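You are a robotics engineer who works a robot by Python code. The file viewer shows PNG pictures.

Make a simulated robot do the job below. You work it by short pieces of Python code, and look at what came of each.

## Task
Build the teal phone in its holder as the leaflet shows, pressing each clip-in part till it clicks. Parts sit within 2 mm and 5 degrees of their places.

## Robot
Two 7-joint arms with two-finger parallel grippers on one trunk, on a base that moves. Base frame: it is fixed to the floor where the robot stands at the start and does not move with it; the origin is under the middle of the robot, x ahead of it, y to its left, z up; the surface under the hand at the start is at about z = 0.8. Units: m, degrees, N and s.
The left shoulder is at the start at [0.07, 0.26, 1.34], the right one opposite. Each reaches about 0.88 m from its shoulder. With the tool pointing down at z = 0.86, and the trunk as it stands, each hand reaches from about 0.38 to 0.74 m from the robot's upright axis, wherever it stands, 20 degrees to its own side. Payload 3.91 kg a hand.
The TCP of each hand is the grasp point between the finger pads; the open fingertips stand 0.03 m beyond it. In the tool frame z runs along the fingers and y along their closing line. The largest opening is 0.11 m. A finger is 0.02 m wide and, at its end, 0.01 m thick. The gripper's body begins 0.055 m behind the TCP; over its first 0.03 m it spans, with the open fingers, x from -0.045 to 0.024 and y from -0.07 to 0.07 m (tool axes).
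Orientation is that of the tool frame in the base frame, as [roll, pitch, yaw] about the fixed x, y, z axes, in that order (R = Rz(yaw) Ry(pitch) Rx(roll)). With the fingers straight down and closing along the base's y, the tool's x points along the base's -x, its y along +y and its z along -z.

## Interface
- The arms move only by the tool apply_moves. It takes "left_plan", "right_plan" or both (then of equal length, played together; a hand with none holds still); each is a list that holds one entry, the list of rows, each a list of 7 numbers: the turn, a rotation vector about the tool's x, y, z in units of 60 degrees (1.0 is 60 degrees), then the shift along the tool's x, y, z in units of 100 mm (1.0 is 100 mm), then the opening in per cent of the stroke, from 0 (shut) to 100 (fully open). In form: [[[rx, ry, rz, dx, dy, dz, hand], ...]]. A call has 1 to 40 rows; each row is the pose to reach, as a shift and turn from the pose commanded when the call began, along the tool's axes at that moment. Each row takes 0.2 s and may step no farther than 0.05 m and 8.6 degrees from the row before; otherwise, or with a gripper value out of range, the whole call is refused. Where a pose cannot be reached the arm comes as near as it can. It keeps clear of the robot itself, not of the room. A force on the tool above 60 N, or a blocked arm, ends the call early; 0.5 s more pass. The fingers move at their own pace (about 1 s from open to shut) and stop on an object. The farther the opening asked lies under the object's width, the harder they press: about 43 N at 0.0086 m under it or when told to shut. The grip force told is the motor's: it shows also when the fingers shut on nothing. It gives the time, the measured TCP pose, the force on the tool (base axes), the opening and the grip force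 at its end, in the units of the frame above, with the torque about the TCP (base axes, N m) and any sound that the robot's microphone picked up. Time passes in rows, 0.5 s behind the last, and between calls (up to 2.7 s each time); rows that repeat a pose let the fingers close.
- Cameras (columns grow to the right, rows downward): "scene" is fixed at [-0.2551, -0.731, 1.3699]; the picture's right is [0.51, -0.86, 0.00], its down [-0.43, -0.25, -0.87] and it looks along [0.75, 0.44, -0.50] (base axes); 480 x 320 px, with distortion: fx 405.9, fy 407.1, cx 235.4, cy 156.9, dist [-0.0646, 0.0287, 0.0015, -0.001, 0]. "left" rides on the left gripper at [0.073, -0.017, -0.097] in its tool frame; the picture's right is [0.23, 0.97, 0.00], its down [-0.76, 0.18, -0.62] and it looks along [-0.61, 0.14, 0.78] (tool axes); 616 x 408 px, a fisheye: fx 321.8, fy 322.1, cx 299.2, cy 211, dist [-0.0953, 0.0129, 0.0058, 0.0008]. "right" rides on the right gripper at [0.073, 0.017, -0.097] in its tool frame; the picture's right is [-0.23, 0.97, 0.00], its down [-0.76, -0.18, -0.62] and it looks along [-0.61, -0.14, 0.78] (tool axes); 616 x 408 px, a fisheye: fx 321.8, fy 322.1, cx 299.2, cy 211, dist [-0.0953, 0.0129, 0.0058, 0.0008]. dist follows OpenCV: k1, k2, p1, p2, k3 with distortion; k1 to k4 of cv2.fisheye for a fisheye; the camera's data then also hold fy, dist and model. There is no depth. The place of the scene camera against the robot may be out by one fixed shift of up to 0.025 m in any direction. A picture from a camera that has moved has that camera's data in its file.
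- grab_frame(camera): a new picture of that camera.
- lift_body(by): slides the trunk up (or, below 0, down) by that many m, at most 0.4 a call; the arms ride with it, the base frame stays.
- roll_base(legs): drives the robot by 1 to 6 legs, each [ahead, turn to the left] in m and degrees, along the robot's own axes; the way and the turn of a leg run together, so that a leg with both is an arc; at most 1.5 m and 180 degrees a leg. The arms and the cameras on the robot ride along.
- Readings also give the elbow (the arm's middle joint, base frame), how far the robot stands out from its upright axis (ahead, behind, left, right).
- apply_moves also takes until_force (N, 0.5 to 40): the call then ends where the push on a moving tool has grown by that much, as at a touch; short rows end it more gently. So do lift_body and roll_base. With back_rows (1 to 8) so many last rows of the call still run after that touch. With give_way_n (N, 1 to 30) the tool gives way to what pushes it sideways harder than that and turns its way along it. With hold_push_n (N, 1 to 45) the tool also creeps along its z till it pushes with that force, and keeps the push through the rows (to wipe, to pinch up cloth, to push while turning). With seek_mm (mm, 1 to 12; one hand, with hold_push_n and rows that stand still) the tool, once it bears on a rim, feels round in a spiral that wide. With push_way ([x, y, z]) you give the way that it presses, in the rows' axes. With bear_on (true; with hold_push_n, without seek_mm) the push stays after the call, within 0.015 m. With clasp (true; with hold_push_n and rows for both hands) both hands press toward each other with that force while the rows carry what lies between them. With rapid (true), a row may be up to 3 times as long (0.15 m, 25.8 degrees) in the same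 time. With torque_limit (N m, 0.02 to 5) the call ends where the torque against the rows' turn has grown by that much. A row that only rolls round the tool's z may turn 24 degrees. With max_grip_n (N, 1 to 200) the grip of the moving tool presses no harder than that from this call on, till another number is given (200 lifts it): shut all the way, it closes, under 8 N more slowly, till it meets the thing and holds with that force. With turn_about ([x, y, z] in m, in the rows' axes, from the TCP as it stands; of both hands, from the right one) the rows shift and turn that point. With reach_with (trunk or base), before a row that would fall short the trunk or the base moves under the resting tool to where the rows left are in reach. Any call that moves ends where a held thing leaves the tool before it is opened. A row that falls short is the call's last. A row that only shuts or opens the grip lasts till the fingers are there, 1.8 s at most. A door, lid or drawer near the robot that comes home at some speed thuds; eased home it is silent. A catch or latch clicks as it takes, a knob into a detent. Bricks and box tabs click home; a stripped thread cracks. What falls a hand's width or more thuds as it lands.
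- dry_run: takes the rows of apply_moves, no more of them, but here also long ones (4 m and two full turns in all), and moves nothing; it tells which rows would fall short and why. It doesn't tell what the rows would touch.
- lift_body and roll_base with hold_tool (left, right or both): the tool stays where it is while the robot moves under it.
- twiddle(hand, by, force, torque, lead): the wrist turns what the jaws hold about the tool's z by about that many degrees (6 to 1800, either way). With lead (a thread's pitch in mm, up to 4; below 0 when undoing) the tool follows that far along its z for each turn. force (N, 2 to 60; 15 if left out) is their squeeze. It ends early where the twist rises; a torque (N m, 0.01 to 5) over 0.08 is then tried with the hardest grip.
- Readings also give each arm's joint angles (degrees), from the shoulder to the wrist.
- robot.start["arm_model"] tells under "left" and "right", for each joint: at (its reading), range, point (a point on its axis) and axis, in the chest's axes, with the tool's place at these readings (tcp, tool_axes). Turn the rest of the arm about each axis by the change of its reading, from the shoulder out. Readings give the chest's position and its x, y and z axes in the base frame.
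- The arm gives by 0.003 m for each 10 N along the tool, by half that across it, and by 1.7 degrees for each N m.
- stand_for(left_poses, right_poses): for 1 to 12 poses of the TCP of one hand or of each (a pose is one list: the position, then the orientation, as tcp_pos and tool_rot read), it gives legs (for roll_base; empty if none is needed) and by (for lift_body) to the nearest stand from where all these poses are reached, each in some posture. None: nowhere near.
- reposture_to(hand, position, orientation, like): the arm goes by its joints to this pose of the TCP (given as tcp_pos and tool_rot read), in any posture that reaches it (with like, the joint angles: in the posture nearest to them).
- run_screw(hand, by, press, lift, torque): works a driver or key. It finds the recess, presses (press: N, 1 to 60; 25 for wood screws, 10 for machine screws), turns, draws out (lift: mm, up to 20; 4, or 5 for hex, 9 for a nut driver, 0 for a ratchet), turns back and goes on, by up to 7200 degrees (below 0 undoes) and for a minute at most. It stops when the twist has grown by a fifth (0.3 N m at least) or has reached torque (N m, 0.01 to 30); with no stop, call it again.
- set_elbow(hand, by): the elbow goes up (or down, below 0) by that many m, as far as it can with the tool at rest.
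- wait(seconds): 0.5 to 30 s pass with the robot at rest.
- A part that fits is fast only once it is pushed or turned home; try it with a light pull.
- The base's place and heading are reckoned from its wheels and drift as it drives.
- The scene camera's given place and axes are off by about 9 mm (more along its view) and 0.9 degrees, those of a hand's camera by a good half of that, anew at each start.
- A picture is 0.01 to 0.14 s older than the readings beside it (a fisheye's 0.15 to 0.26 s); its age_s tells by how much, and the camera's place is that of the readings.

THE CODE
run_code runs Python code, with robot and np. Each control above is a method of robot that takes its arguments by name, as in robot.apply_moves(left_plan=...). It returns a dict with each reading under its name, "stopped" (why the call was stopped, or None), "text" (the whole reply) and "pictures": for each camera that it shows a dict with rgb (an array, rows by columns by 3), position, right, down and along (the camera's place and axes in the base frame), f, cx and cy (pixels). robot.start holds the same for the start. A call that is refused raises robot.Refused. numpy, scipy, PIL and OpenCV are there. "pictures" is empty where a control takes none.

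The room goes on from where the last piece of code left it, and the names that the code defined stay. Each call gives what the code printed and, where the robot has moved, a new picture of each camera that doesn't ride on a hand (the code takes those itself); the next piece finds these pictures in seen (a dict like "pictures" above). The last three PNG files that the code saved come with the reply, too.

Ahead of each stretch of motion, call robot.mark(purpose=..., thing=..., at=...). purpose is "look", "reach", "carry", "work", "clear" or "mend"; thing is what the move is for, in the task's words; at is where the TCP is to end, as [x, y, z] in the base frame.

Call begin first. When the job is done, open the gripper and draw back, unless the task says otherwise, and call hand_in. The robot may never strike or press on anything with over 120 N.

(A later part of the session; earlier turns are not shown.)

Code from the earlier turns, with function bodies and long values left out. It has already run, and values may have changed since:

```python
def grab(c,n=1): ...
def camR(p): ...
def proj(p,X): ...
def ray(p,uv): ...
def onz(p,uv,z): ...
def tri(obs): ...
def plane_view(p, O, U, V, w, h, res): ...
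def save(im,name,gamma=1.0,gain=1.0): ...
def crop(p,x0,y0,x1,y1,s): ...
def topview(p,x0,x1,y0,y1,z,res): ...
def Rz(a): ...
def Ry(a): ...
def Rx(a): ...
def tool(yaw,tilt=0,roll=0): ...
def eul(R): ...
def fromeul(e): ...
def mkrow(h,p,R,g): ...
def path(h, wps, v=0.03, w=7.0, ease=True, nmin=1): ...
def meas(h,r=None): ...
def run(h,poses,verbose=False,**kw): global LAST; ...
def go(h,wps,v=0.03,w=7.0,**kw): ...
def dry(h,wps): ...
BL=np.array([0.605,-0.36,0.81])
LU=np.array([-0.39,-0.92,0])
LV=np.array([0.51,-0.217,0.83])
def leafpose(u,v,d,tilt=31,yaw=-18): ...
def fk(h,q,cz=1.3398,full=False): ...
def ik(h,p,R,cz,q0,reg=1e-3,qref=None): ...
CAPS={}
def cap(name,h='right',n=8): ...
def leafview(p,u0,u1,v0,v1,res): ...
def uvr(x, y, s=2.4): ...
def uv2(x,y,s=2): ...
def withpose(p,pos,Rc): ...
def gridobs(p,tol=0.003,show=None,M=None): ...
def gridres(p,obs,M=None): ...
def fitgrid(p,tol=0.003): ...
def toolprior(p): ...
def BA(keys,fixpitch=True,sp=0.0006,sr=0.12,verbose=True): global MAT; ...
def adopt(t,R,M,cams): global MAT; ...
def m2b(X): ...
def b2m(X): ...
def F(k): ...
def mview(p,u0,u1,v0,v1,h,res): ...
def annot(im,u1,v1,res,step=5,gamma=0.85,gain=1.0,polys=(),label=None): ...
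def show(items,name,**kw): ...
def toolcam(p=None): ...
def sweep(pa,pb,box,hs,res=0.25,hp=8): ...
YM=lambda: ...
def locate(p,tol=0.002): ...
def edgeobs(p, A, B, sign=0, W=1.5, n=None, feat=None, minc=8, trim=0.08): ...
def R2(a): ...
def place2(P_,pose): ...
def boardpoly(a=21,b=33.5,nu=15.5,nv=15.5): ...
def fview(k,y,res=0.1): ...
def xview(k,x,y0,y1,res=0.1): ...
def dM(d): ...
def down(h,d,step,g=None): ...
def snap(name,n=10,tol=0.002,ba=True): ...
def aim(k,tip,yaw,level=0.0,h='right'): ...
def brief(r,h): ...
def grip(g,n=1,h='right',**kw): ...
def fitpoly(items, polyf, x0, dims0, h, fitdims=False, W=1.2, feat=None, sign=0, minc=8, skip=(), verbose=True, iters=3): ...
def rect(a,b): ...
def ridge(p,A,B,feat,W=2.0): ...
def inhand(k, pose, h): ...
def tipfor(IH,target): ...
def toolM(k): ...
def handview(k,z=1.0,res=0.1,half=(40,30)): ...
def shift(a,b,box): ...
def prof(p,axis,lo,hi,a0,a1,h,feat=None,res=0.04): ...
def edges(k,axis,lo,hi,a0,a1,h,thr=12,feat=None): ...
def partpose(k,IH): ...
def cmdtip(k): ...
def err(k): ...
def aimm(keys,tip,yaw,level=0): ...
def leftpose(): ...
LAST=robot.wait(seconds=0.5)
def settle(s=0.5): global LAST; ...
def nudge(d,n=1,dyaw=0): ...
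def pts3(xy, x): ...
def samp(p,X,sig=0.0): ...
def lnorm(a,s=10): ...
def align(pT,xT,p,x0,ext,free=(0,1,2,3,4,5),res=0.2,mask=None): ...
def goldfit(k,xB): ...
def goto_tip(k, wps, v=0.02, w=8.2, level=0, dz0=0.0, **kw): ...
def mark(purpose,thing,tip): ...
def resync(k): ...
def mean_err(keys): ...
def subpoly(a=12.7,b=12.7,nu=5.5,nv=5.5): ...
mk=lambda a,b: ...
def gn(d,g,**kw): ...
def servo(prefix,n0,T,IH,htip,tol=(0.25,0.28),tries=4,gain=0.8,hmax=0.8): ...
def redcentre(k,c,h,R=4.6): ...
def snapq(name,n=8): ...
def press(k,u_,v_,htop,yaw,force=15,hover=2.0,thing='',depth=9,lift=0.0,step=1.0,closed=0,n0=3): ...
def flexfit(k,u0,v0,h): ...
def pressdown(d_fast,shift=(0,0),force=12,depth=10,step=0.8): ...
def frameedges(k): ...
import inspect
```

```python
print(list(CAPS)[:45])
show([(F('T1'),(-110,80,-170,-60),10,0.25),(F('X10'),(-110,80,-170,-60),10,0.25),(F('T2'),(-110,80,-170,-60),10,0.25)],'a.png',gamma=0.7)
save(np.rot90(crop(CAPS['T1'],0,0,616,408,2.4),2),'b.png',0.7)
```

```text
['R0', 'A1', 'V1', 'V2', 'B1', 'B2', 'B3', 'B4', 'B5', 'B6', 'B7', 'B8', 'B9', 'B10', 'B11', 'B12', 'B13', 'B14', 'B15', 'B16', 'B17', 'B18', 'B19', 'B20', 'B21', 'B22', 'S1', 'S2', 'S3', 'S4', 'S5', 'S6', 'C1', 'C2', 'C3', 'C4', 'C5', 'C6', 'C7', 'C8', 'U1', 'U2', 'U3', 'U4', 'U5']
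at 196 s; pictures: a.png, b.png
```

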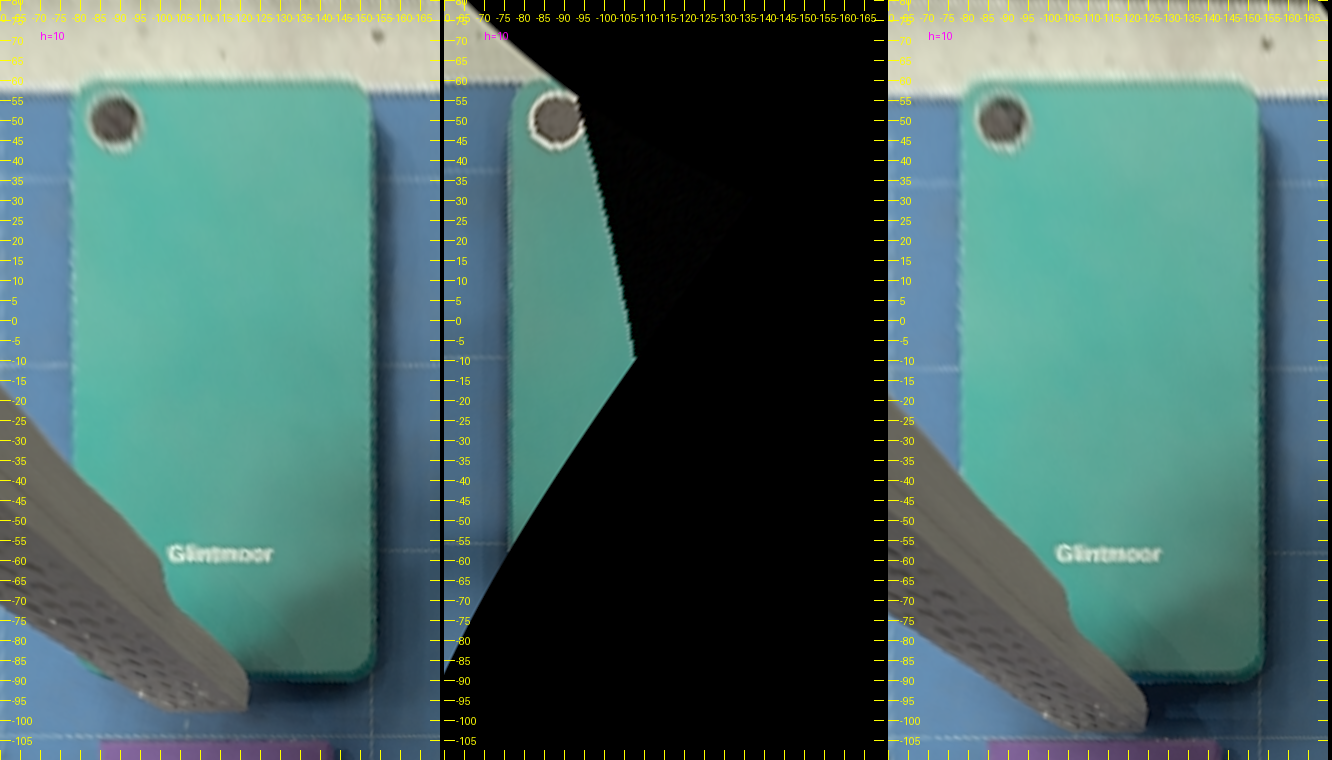

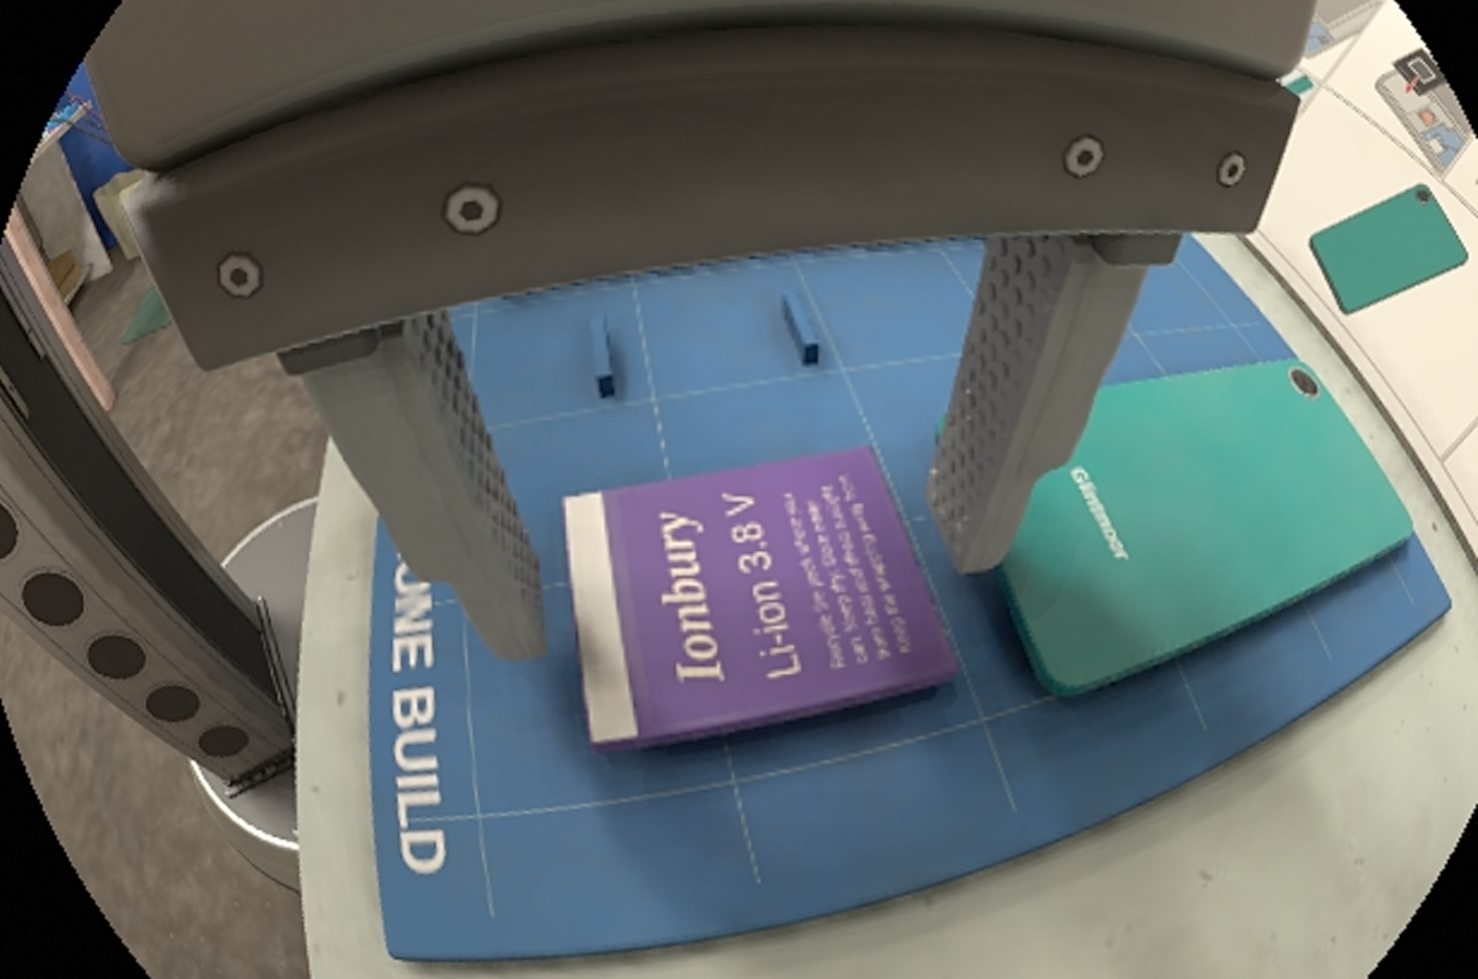

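```python
print(np.linalg.norm(LU),np.linalg.norm(LV),BL)
for k in ['A1','V1','V2']: print(k, toolM(k) if 'fit' in CAPS[k] else '', CAPS[k]['position'])
ims=[np.asarray(crop(CAPS[k],0,0,616,408,1.2)) for k in ['V1','V2']]
save(np.hstack(ims),'a.png')
save(leafview(CAPS['V1'],0,0.45,0,0.33,0.0003),'b.png')
```

```text
0.9992497185388646 0.9980425842618139 [ 0.605 -0.36   0.81 ]
A1  [ 0.4092 -0.6045  1.0881]
V1 (array([-61.58009853, -51.35502167, 102.39506593]), array([-0.28843617,  0.0734131 , 63.0015156 ])) [ 0.3028 -0.4739  1.0378]
V2 (array([-96.94721401,  79.93047196,  47.12525453]), array([ 0.05908696,  0.01315757, 89.92280972])) [ 0.3437 -0.3643  0.9812]
at 196 s; pictures: a.png, b.png
```

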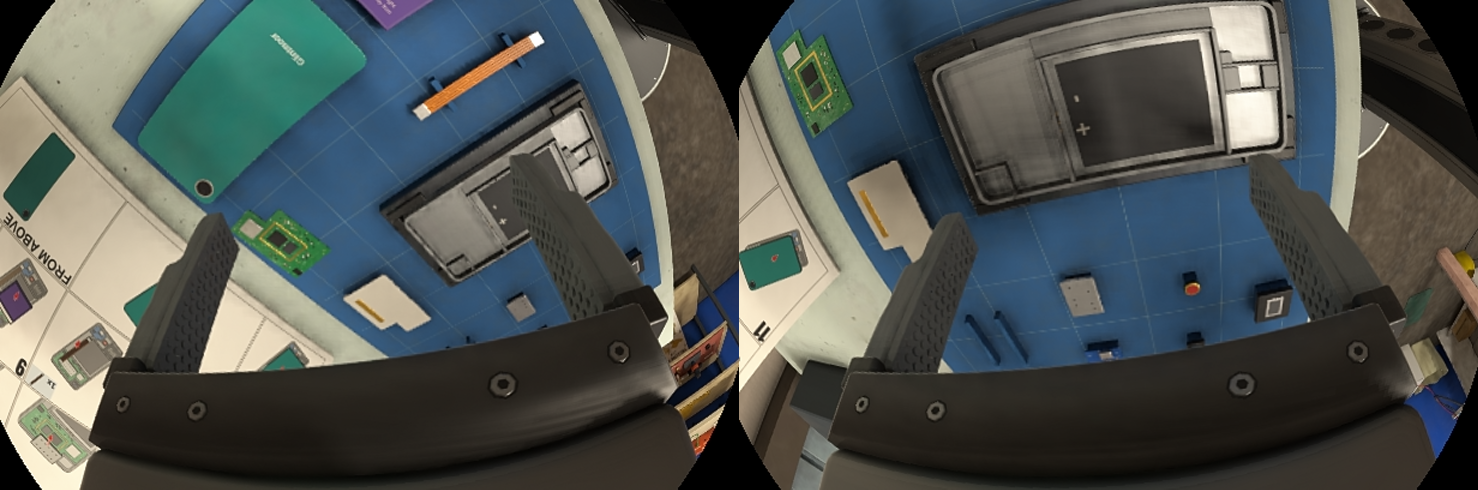

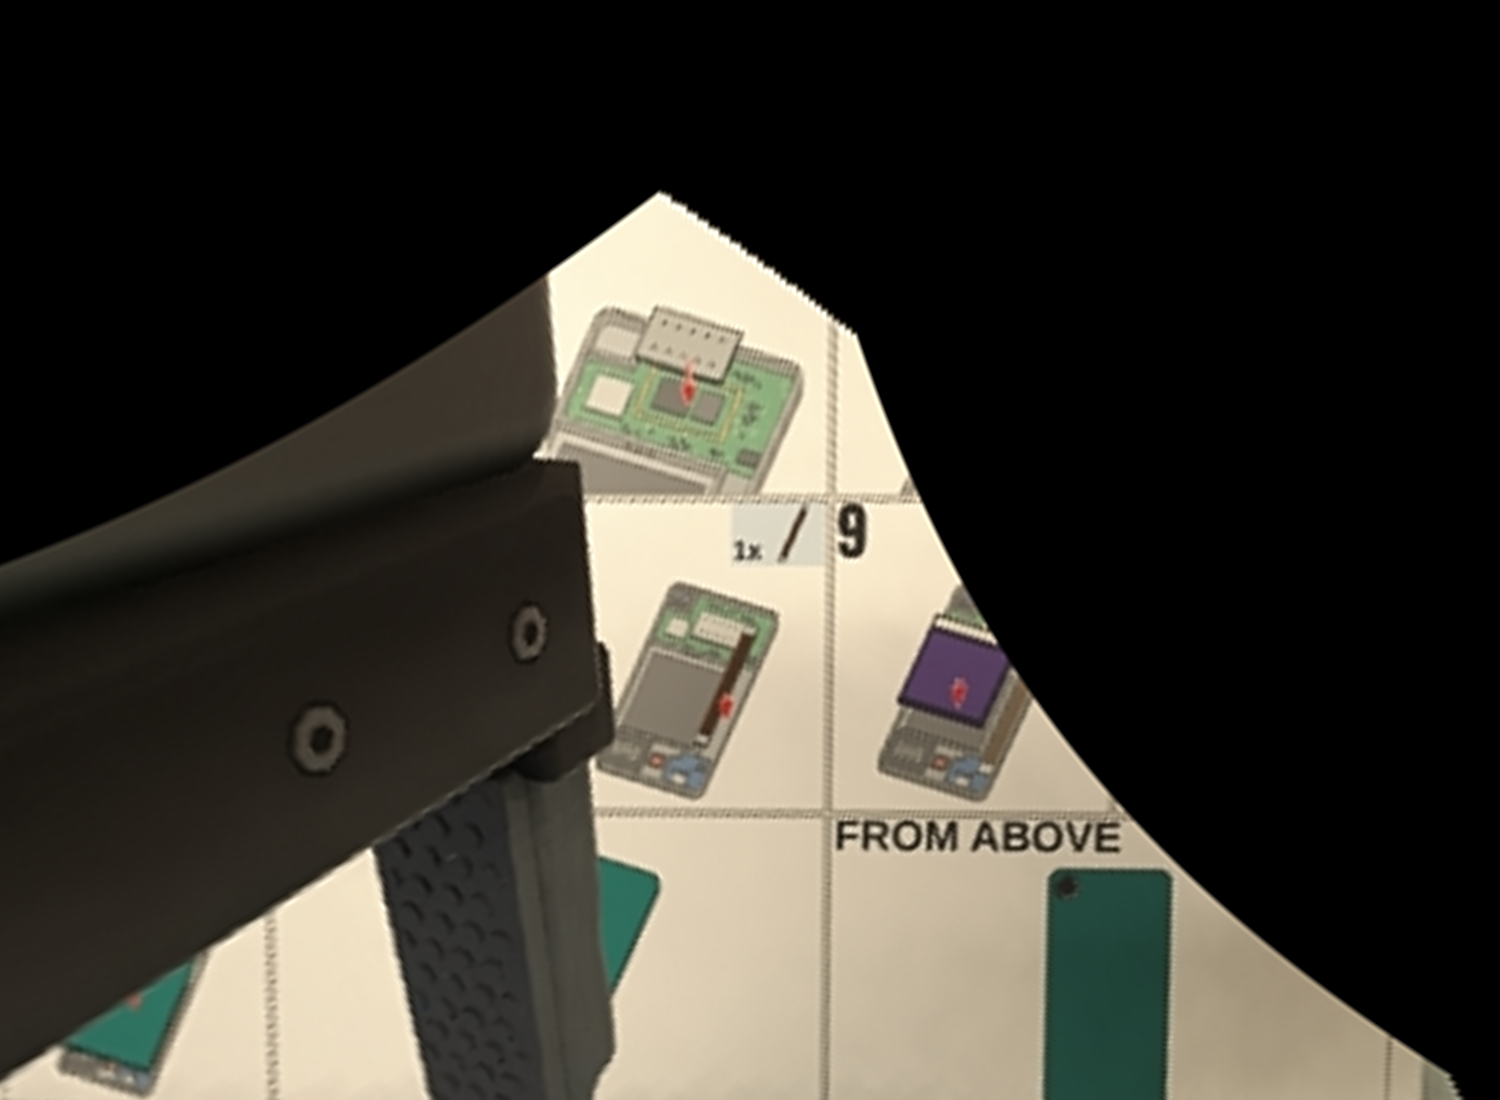

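```python
save(leafview(CAPS['A1'],-0.01,0.45,0,0.33,0.0003),'b.png')
```

```text
at 196 s; pictures: b.png
```

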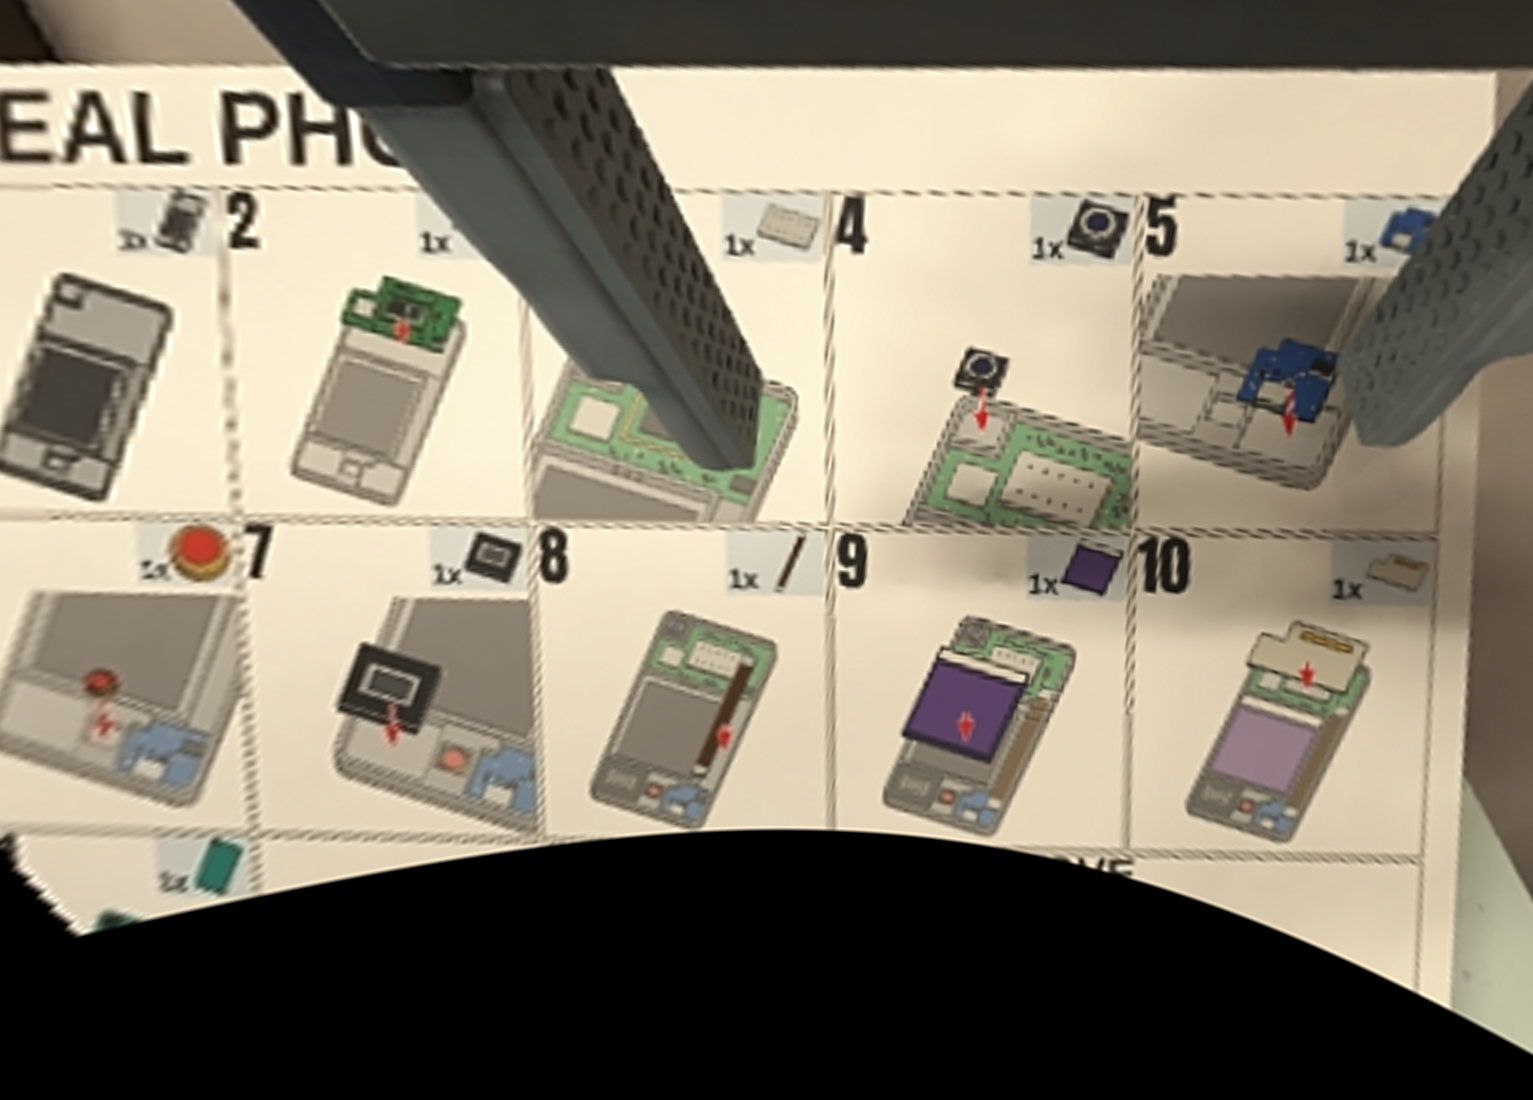

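```python
show([(F('P9'),(-200,-20,-5,110),12,0.2),(F('V2'),(-200,-20,-5,110),12,0.2),(F('X7'),(-200,-20,-5,110),12,0.2)],'a.png',gamma=0.6)
for k in ['P9','X7','K7','V2','X11','T11']:
    for h in (10,):
        edges(k,1,84,110,-150,-130,h,thr=4); edges(k,1,-10,16,-150,-130,h,thr=4)
```

```text
P9 v @-150..-130 h10 cam(121,139): [(84.25, -89), (84.38, -14), (86.45, 34), (94.47, 16), (95.65, -67), (97.7, 37), (101.0, 22), (101.91, -16)]
P9 v @-150..-130 h10 cam(121,139): [(5.06, -25), (7.18, 72), (9.51, -66), (11.46, 59), (13.04, -5), (13.65, 8), (14.34, -13), (15.36, 10)]
X7 v @-150..-130 h10 cam(5,140): [(84.34, -14), (86.48, -137), (88.01, 6), (90.1, 109), (92.16, -48), (94.68, -35), (95.98, 11)]
X7 v @-150..-130 h10 cam(5,140): [(-1.49, -12), (0.87, -4)]
K7 v @-150..-130 h10 cam(54,139): [(85.09, -35), (86.49, 53), (88.5, -12), (93.59, 4), (94.58, -44), (95.67, 25), (96.86, -10), (100.46, 4)]
K7 v @-150..-130 h10 cam(54,139): [(3.4, 12), (4.91, -12), (7.95, -6), (11.56, 46), (13.72, -55), (14.74, 31), (15.49, -6)]
V2 v @-150..-130 h10 cam(7,168): [(85.3, -86), (88.11, 68), (90.12, -13), (94.3, -23), (95.51, 12)]
V2 v @-150..-130 h10 cam(7,168): [(11.62, 28), (11.63, 25), (13.21, -10), (14.16, 149), (15.8, -42)]
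X11 v @-150..-130 h10 cam(-46,138): [(84.28, 39), (87.6, -72), (89.76, 5), (93.59, 78), (95.89, -42)]
X11 v @-150..-130 h10 cam(-46,138): [(-4.66, -4), (-3.82, 13), (-2.87, -23), (0.89, -16), (3.99, 19), (5.19, 18), (11.96, -9), (15.65, 21)]
T11 v @-150..-130 h10 cam(128,139): [(84.12, -32), (85.41, -21), (86.42, 42), (94.58, 24), (95.75, -76), (98.17, 48), (101.58, 23), (102.45, -17), (103.31, 4)]
T11 v @-150..-130 h10 cam(128,139): [(4.93, -17), (6.65, 31), (8.87, -35), (11.13, 25), (12.39, -7), (14.19, -7)]
at 196 s; pictures: a.png
```

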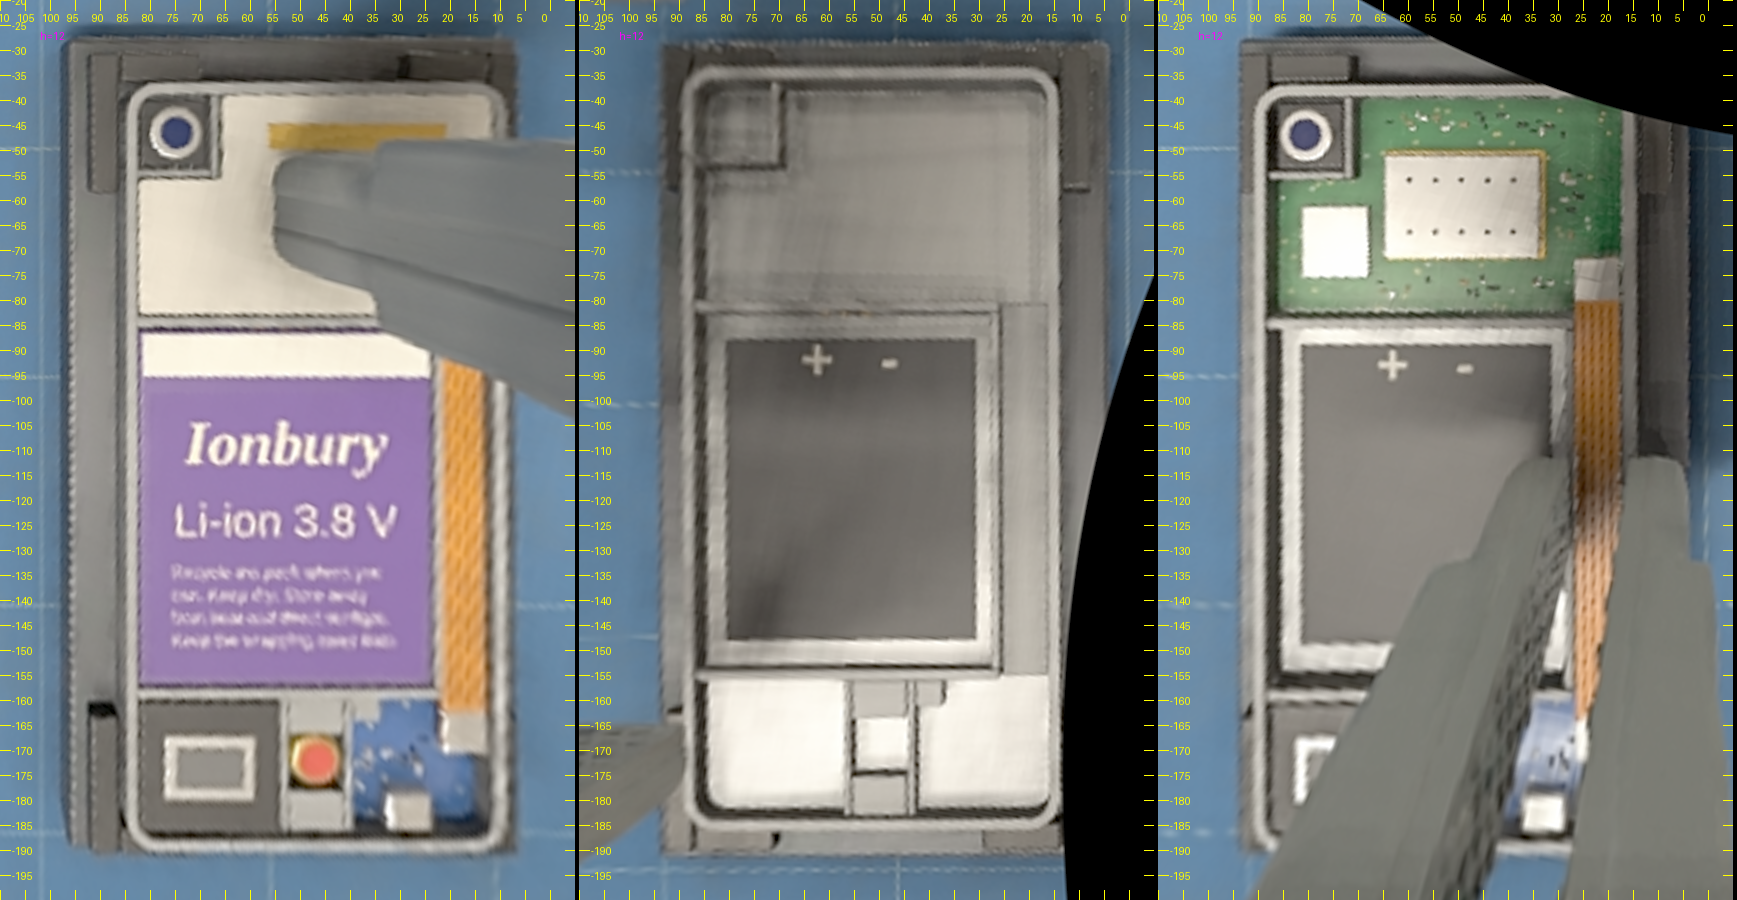

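```python
mark('reach','teal back cover',[-13,-114.7,16])
goto_tip('P9',[(-60,44,36,266,0),(-36,-35,50,222,60),(-14,-108,36,182,86),(-13,-114.7,17,180,86)],v=0.03,w=8.2,max_grip_n=30)
settle(); snapq('Q1')
save(np.rot90(crop(CAPS['Q1'],0,0,616,408,2.4),2),'b.png',0.8)
show([(F('Q1'),(-110,80,-170,-60),10,0.2)],'a.png',gamma=0.7)
```

```text
t 199.3 stop None | pos [0.3905, -0.5169, 0.8533] rot [179.9, 0.0, -23.1] F [-0.3, -0.3, 1.0] M [0.03, 0.03, 0.02] w 0.0861 g 0.0 q [61.8, 67.5, -99.7, 92.2, -54.3, -11.7, -45.0]
Q1 tip [ -13.96 -114.03   16.41] rpy [0.14, 0.08, 179.8] n 145 rms 0.19 err [-0.86 -0.25 -0.43]
at 200 s; pictures: scene, b.png, a.png
```

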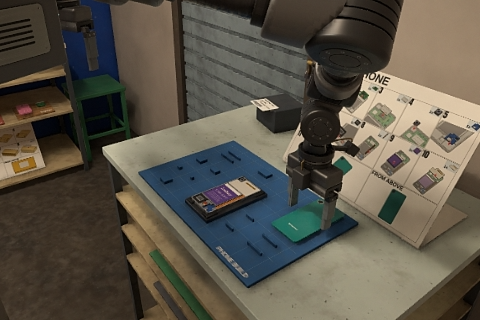

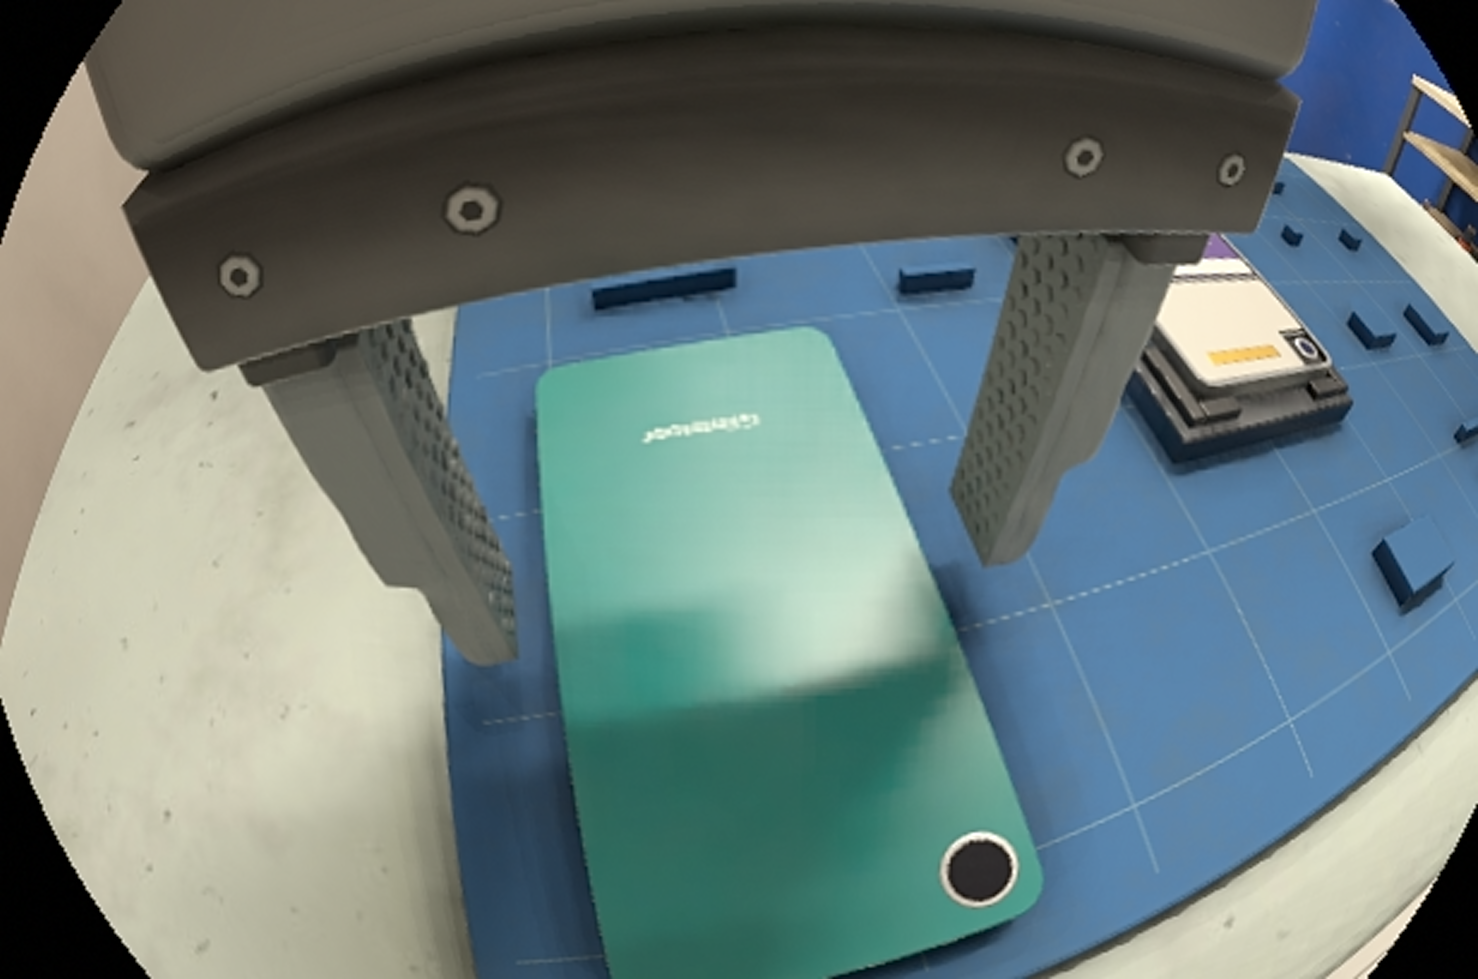

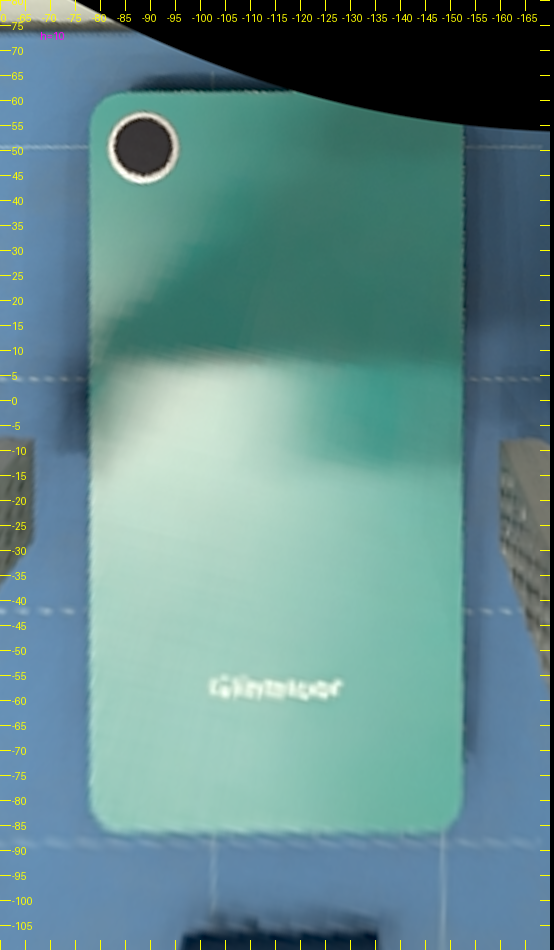

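```python
ft=[0,1,-1]
for k in ['Q1','T1','T2','V1','X1']:
    print(k,b2m(F(k)['position']).round(0))
    for h in (9,10,11):
        try: fitpoly([F(k)],rect,[-12.5,-115.2,0],[74.3,37.3],h,True,feat=ft,W=2,minc=4)
        except Exception as e: print(e)
print(sweep(F('Q1'),F('V1'),(40,59,-98,-80),np.arange(7,13,0.1)), sweep(F('Q1'),F('T1'),(40,59,-98,-80),np.arange(7,13,0.1)),sweep(F('Q1'),F('T1'),(-64,-52,-132,-102),np.arange(7,13,0.1)),sweep(F('Q1'),F('V1'),(-64,-52,-132,-100),np.arange(7,13,0.1)))
for a in ((-70,-50),(20,45)):
    edges('T1',1,-160,-146,*a,10,thr=4); edges('T1',1,-160,-146,*a,10,thr=4,feat=ft)
edges('T1',0,-96,-82,-145,-128,10,thr=4); edges('T1',0,-96,-82,-145,-128,10,thr=4,feat=ft)
```

```text
Q1 [  59. -130.  138.]
pose [ -12.84 -115.06   -0.04] dims [74.71 37.69] edges [(np.int64(0), 10, 0.0), (np.int64(1), 49, 0.0), (np.int64(2), 25, -0.0), (np.int64(3), 49, 0.0)]
pose [ -12.28 -115.17   -0.04] dims [74.13 37.39] edges [(np.int64(0), 10, 0.01), (np.int64(1), 49, 0.0), (np.int64(2), 24, -0.0), (np.int64(3), 49, 0.0)]
pose [ -11.73 -115.29   -0.04] dims [73.55 37.1 ] edges [(np.int64(0), 10, 0.01), (np.int64(1), 49, 0.0), (np.int64(2), 24, -0.0), (np.int64(3), 49, 0.0)]
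T1 [-155. -189.  139.]
pose [ -13.   -115.      0.18] dims [74.8  37.81] edges [(np.int64(1), 34, -0.0), (np.int64(2), 12, -0.0), (np.int64(3), 49, -0.01)]
pose [ -13.27 -115.57    0.17] dims [75.07 37.52] edges [(np.int64(1), 35, 0.0), (np.int64(2), 13, 0.02), (np.int64(3), 50, -0.01)]
pose [ -13.51 -116.14    0.17] dims [75.32 37.23] edges [(np.int64(1), 35, 0.0), (np.int64(2), 13, -0.07), (np.int64(3), 50, -0.0)]
T2 [-157. -187.  131.]
pose [ -12.87 -115.02    0.12] dims [74.67 37.82] edges [(np.int64(1), 35, 0.0), (np.int64(2), 12, -0.03), (np.int64(3), 49, 0.01)]
pose [ -13.15 -115.61    0.12] dims [74.95 37.51] edges [(np.int64(1), 35, -0.02), (np.int64(2), 12, -0.03), (np.int64(3), 49, -0.01)]
pose [ -13.44 -116.2     0.12] dims [75.24 37.2 ] edges [(np.int64(1), 36, -0.01), (np.int64(2), 11, 0.02), (np.int64(3), 50, -0.01)]
V1 [-109. -109.  224.]
pose [ -12.9 -114.7   -0. ] dims [74.84 37.57] edges [(np.int64(0), 25, -0.01), (np.int64(1), 49, 0.0), (np.int64(2), 16, -0.0), (np.int64(3), 43, 0.0)]
pose [ -13.35 -114.67   -0.  ] dims [74.49 37.4 ] edges [(np.int64(0), 24, 0.0), (np.int64(1), 49, 0.0), (np.int64(2), 15, -0.0), (np.int64(3), 43, 0.0)]
pose [ -13.8  -114.64   -0.  ] dims [74.15 37.22] edges [(np.int64(0), 24, 0.0), (np.int64(1), 49, 0.0), (np.int64(2), 15, -0.0), (np.int64(3), 43, 0.0)]
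X1 [-63. -51. 137.]
pose [ -12.84 -114.65    0.06] dims [74.64 37.82] edges [(np.int64(1), 3, 0.0), (np.int64(2), 25, 0.0), (np.int64(3), 4, 0.01)]
pose [ -12.75 -114.14    0.06] dims [74.55 37.52] edges [(np.int64(1), 3, -0.0), (np.int64(2), 25, 0.0), (np.int64(3), 4, 0.01)]
pose [ -12.65 -113.64    0.06] dims [74.45 37.23] edges [(np.int64(1), 3, -0.0), (np.int64(2), 24, 0.0), (np.int64(3), 4, 0.01)]
(9.6, 0.843) (9.6, 0.754) (9.5, 0.898) (9.5, 0.886)
T1 v @-70..-50 h10 cam(-189,139): [(-156.83, -7), (-153.98, 26), (-152.45, 35)]
T1 v @-70..-50 h10 cam(-189,139): [(-153.28, 6)]
T1 v @20..45 h10 cam(-189,139): [(-157.99, -14), (-152.68, 24), (-152.38, 42)]
T1 v @20..45 h10 cam(-189,139): [(-152.9, 10)]
T1 u @-145..-128 h10 cam(-155,139): [(-95.37, -8), (-90.35, 12), (-87.96, 21)]
T1 u @-145..-128 h10 cam(-155,139): [(-88.2, 5)]
at 200 s; pictures: none, as the robot has not moved
```

```python
mark('reach','teal back cover',[-12.6,-115.0,4])
goto_tip('Q1',[(-12.6,-115.0,10,180,84),(-12.6,-115.0,4.2,180,82)],v=0.008,until_force=6)
settle(); snapq('Q2')
xq=fitpoly([F('Q2')],rect,[-12.5,-115.2,0],[74.3,37.3],9.5,True,feat=ft,W=2,minc=4)
save(np.rot90(crop(CAPS['Q2'],0,0,616,408,2.4),2),'b.png',0.8)
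```

```text
t 200.9 stop None | pos [0.3906, -0.5182, 0.8415] rot [180.0, 0.1, -23.1] F [-0.5, -0.6, 0.6] M [-0.05, -0.03, 0.02] w 0.0826 g 0.0 q [60.5, 66.5, -99.9, 90.1, -52.8, -11.4, -46.1]
Q2 tip [ -12.29 -115.72    4.62] rpy [0.12, 0.07, 179.79] n 118 rms 0.21 err [-0.54 -0.97 -0.01]
pose [ -12.6  -115.13   -0.03] dims [74.47 37.51] edges [(np.int64(0), 13, 0.01), (np.int64(1), 49, 0.0), (np.int64(2), 25, -0.02), (np.int64(3), 49, -0.01)]
at 201 s; pictures: scene, b.png
```

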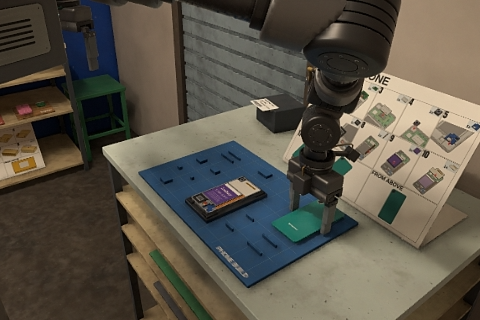

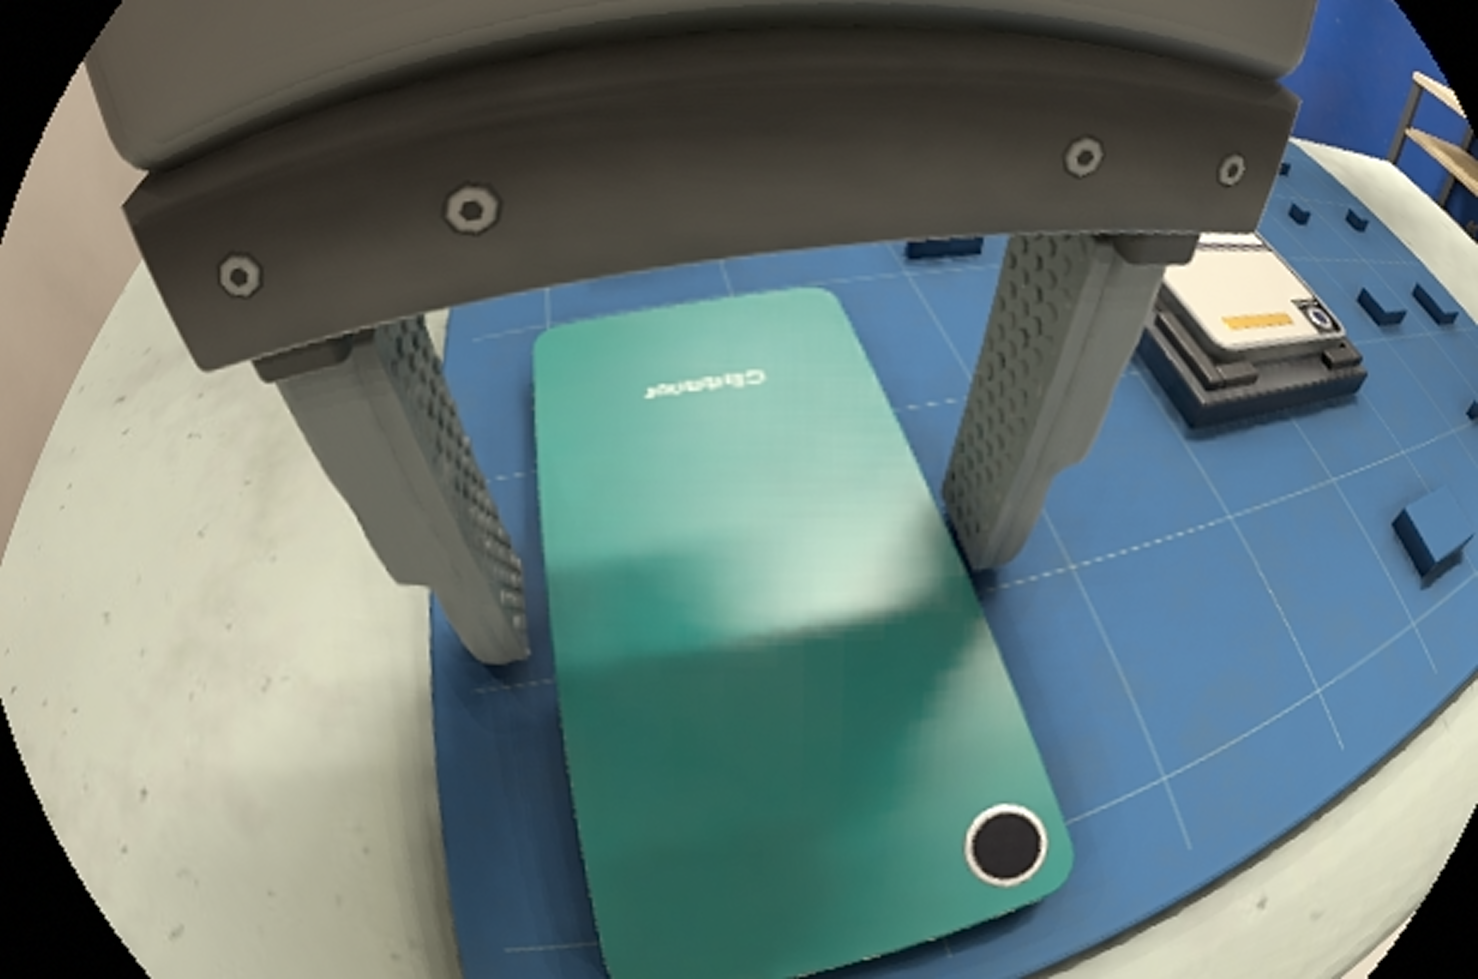

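```python
grip(60/1.1,max_grip_n=12); settle(); brief(LAST,'right'); snapq('Q3')
for h in (9.5,10):
    xq=fitpoly([F('Q3')],rect,[-12.5,-115.6,0],[74.3,37.3],h,True,feat=ft,W=2,minc=4)
save(np.rot90(crop(CAPS['Q3'],0,0,616,408,2.4),2),'b.png',0.8)
```

```text
t 202.4 stop None | pos [0.3906, -0.518, 0.8413] rot [180.0, 0.1, -23.1] F [-0.7, 0.0, 0.4] M [0.0, 0.03, -0.01] w 0.0749 g 11.8 q [60.4, 66.5, -99.8, 90.1, -52.7, -11.3, -46.2]
   extra {'left_mean force': [0.01, 0.11, -0.16], 'right_mean force': [-0.41, 0.16, 0.42]}
t 202.9 stop None | pos [0.3906, -0.518, 0.8413] rot [180.0, 0.1, -23.1] F [-0.7, 0.7, 0.5] M [0.06, -0.01, -0.02] w 0.0749 g 12.2 q [60.4, 66.5, -99.8, 90.0, -52.7, -11.3, -46.2]
   extra {'left_mean force': [0.16, 0.02, 0.04], 'right_mean force': [-0.02, 0.01, 0.53]}
Q3 tip [ -12.31 -115.6     4.3 ] rpy [0.07, 0.05, 179.8] n 114 rms 0.21 err [-0.57 -0.85 -0.33]
pose [ -12.55 -115.84   -0.13] dims [74.67 37.56] edges [(np.int64(0), 12, 0.0), (np.int64(1), 44, -0.0), (np.int64(2), 25, 0.02), (np.int64(3), 47, -0.01)]
pose [ -12.24 -115.91   -0.13] dims [74.36 37.4 ] edges [(np.int64(0), 12, -0.0), (np.int64(1), 44, -0.0), (np.int64(2), 24, 0.02), (np.int64(3), 47, -0.01)]
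at 203 s; pictures: scene, b.png
```

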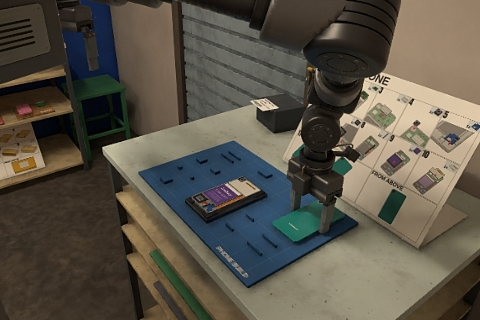

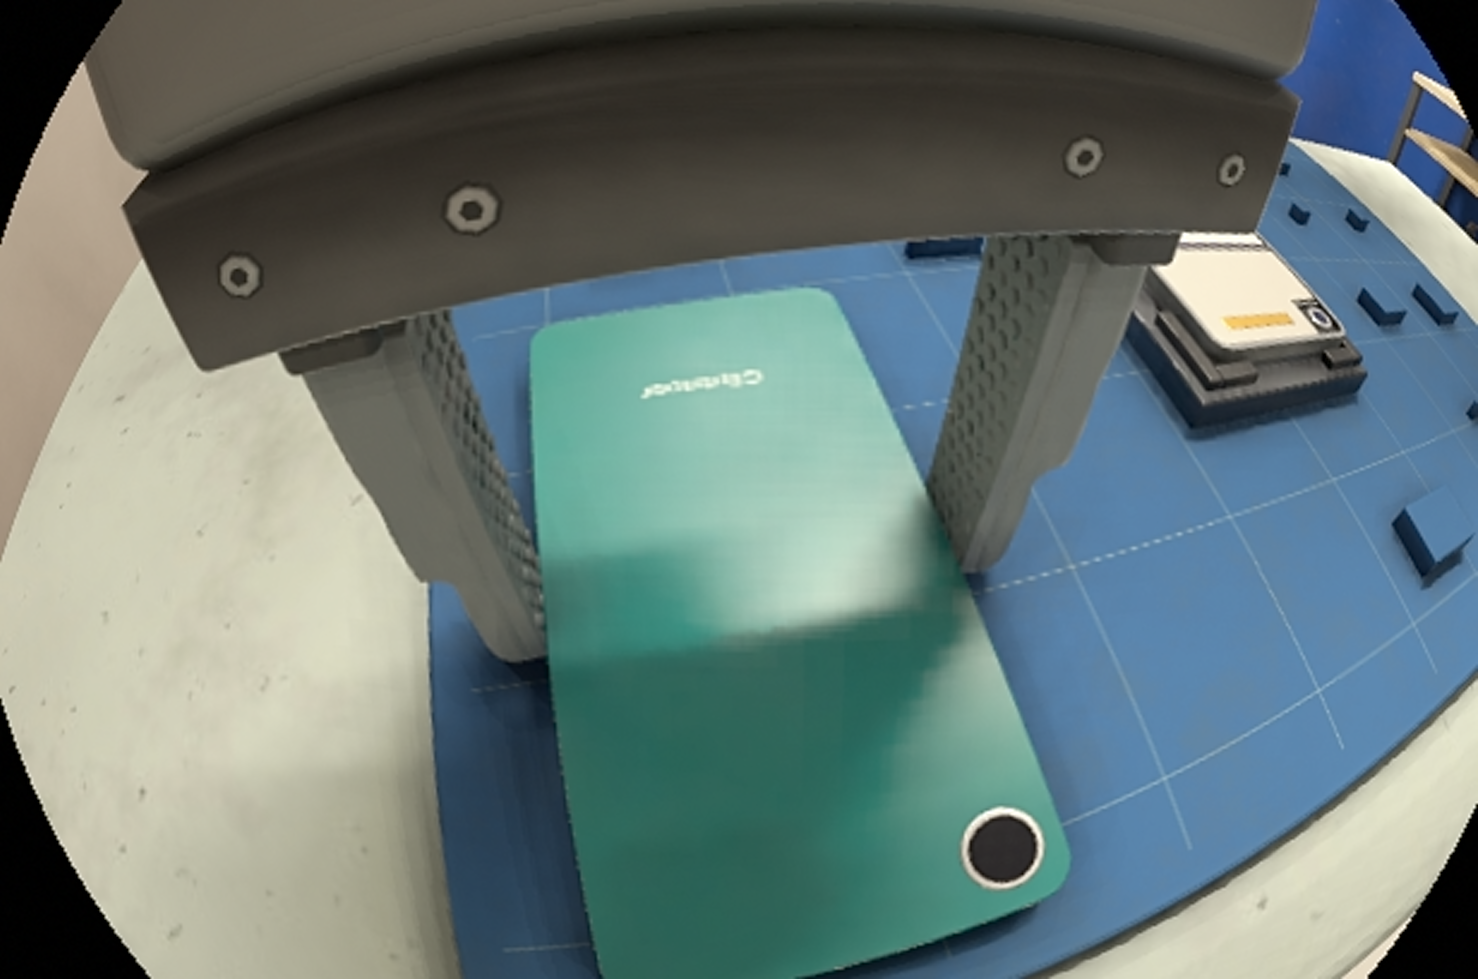

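```python
IH=inhand('Q3',[-12.45,-115.86,-0.13],9.7); print(IH)
TQ=[-110.25,50.35,0.0]; tp_,yw=tipfor(IH,TQ); print(tp_,yw)
mark('carry','teal back cover',[*tp_,15])
goto_tip('Q3',[(-12.4,-115.6,16,179.8,None),(-24,-98,34,yw,None),(-100,18,36,yw,None),(tp_[0]-4,tp_[1]-9,25,yw,None)],v=0.025)
settle(); snapq('Q4'); print(partpose('Q4',IH))
save(np.rot90(crop(CAPS['Q4'],0,0,616,408,2.4),2),'b.png',0.8)
show([(F('Q4'),(-200,-20,-5,110),18.2,0.2),(F('Q4'),(-200,-20,-5,110),partpose('Q4',IH)[3],0.2)],'a.png',gamma=0.7)
```

```text
[   0.13505063    0.26312126 -179.92948387    5.39985461]
[-110.11462564   50.61295485] 179.92948386976147
t 205.3 stop None | pos [0.3567, -0.3324, 0.8637] rot [-180.0, 0.0, -22.8] F [0.5, -0.4, 0.1] M [0.02, -0.01, -0.01] w 0.0749 g 12.2 q [61.6, 52.6, -99.9, 115.0, -66.3, -29.0, -9.4]
Q4 tip [-114.43   41.82   24.95] rpy [0.03, 0.15, -179.92] n 152 rms 0.24 err [-0.88 -0.65 -0.38]
[-114.56287702   41.55252787    0.14638447   30.35282577]
at 206 s; pictures: scene, b.png, a.png
```

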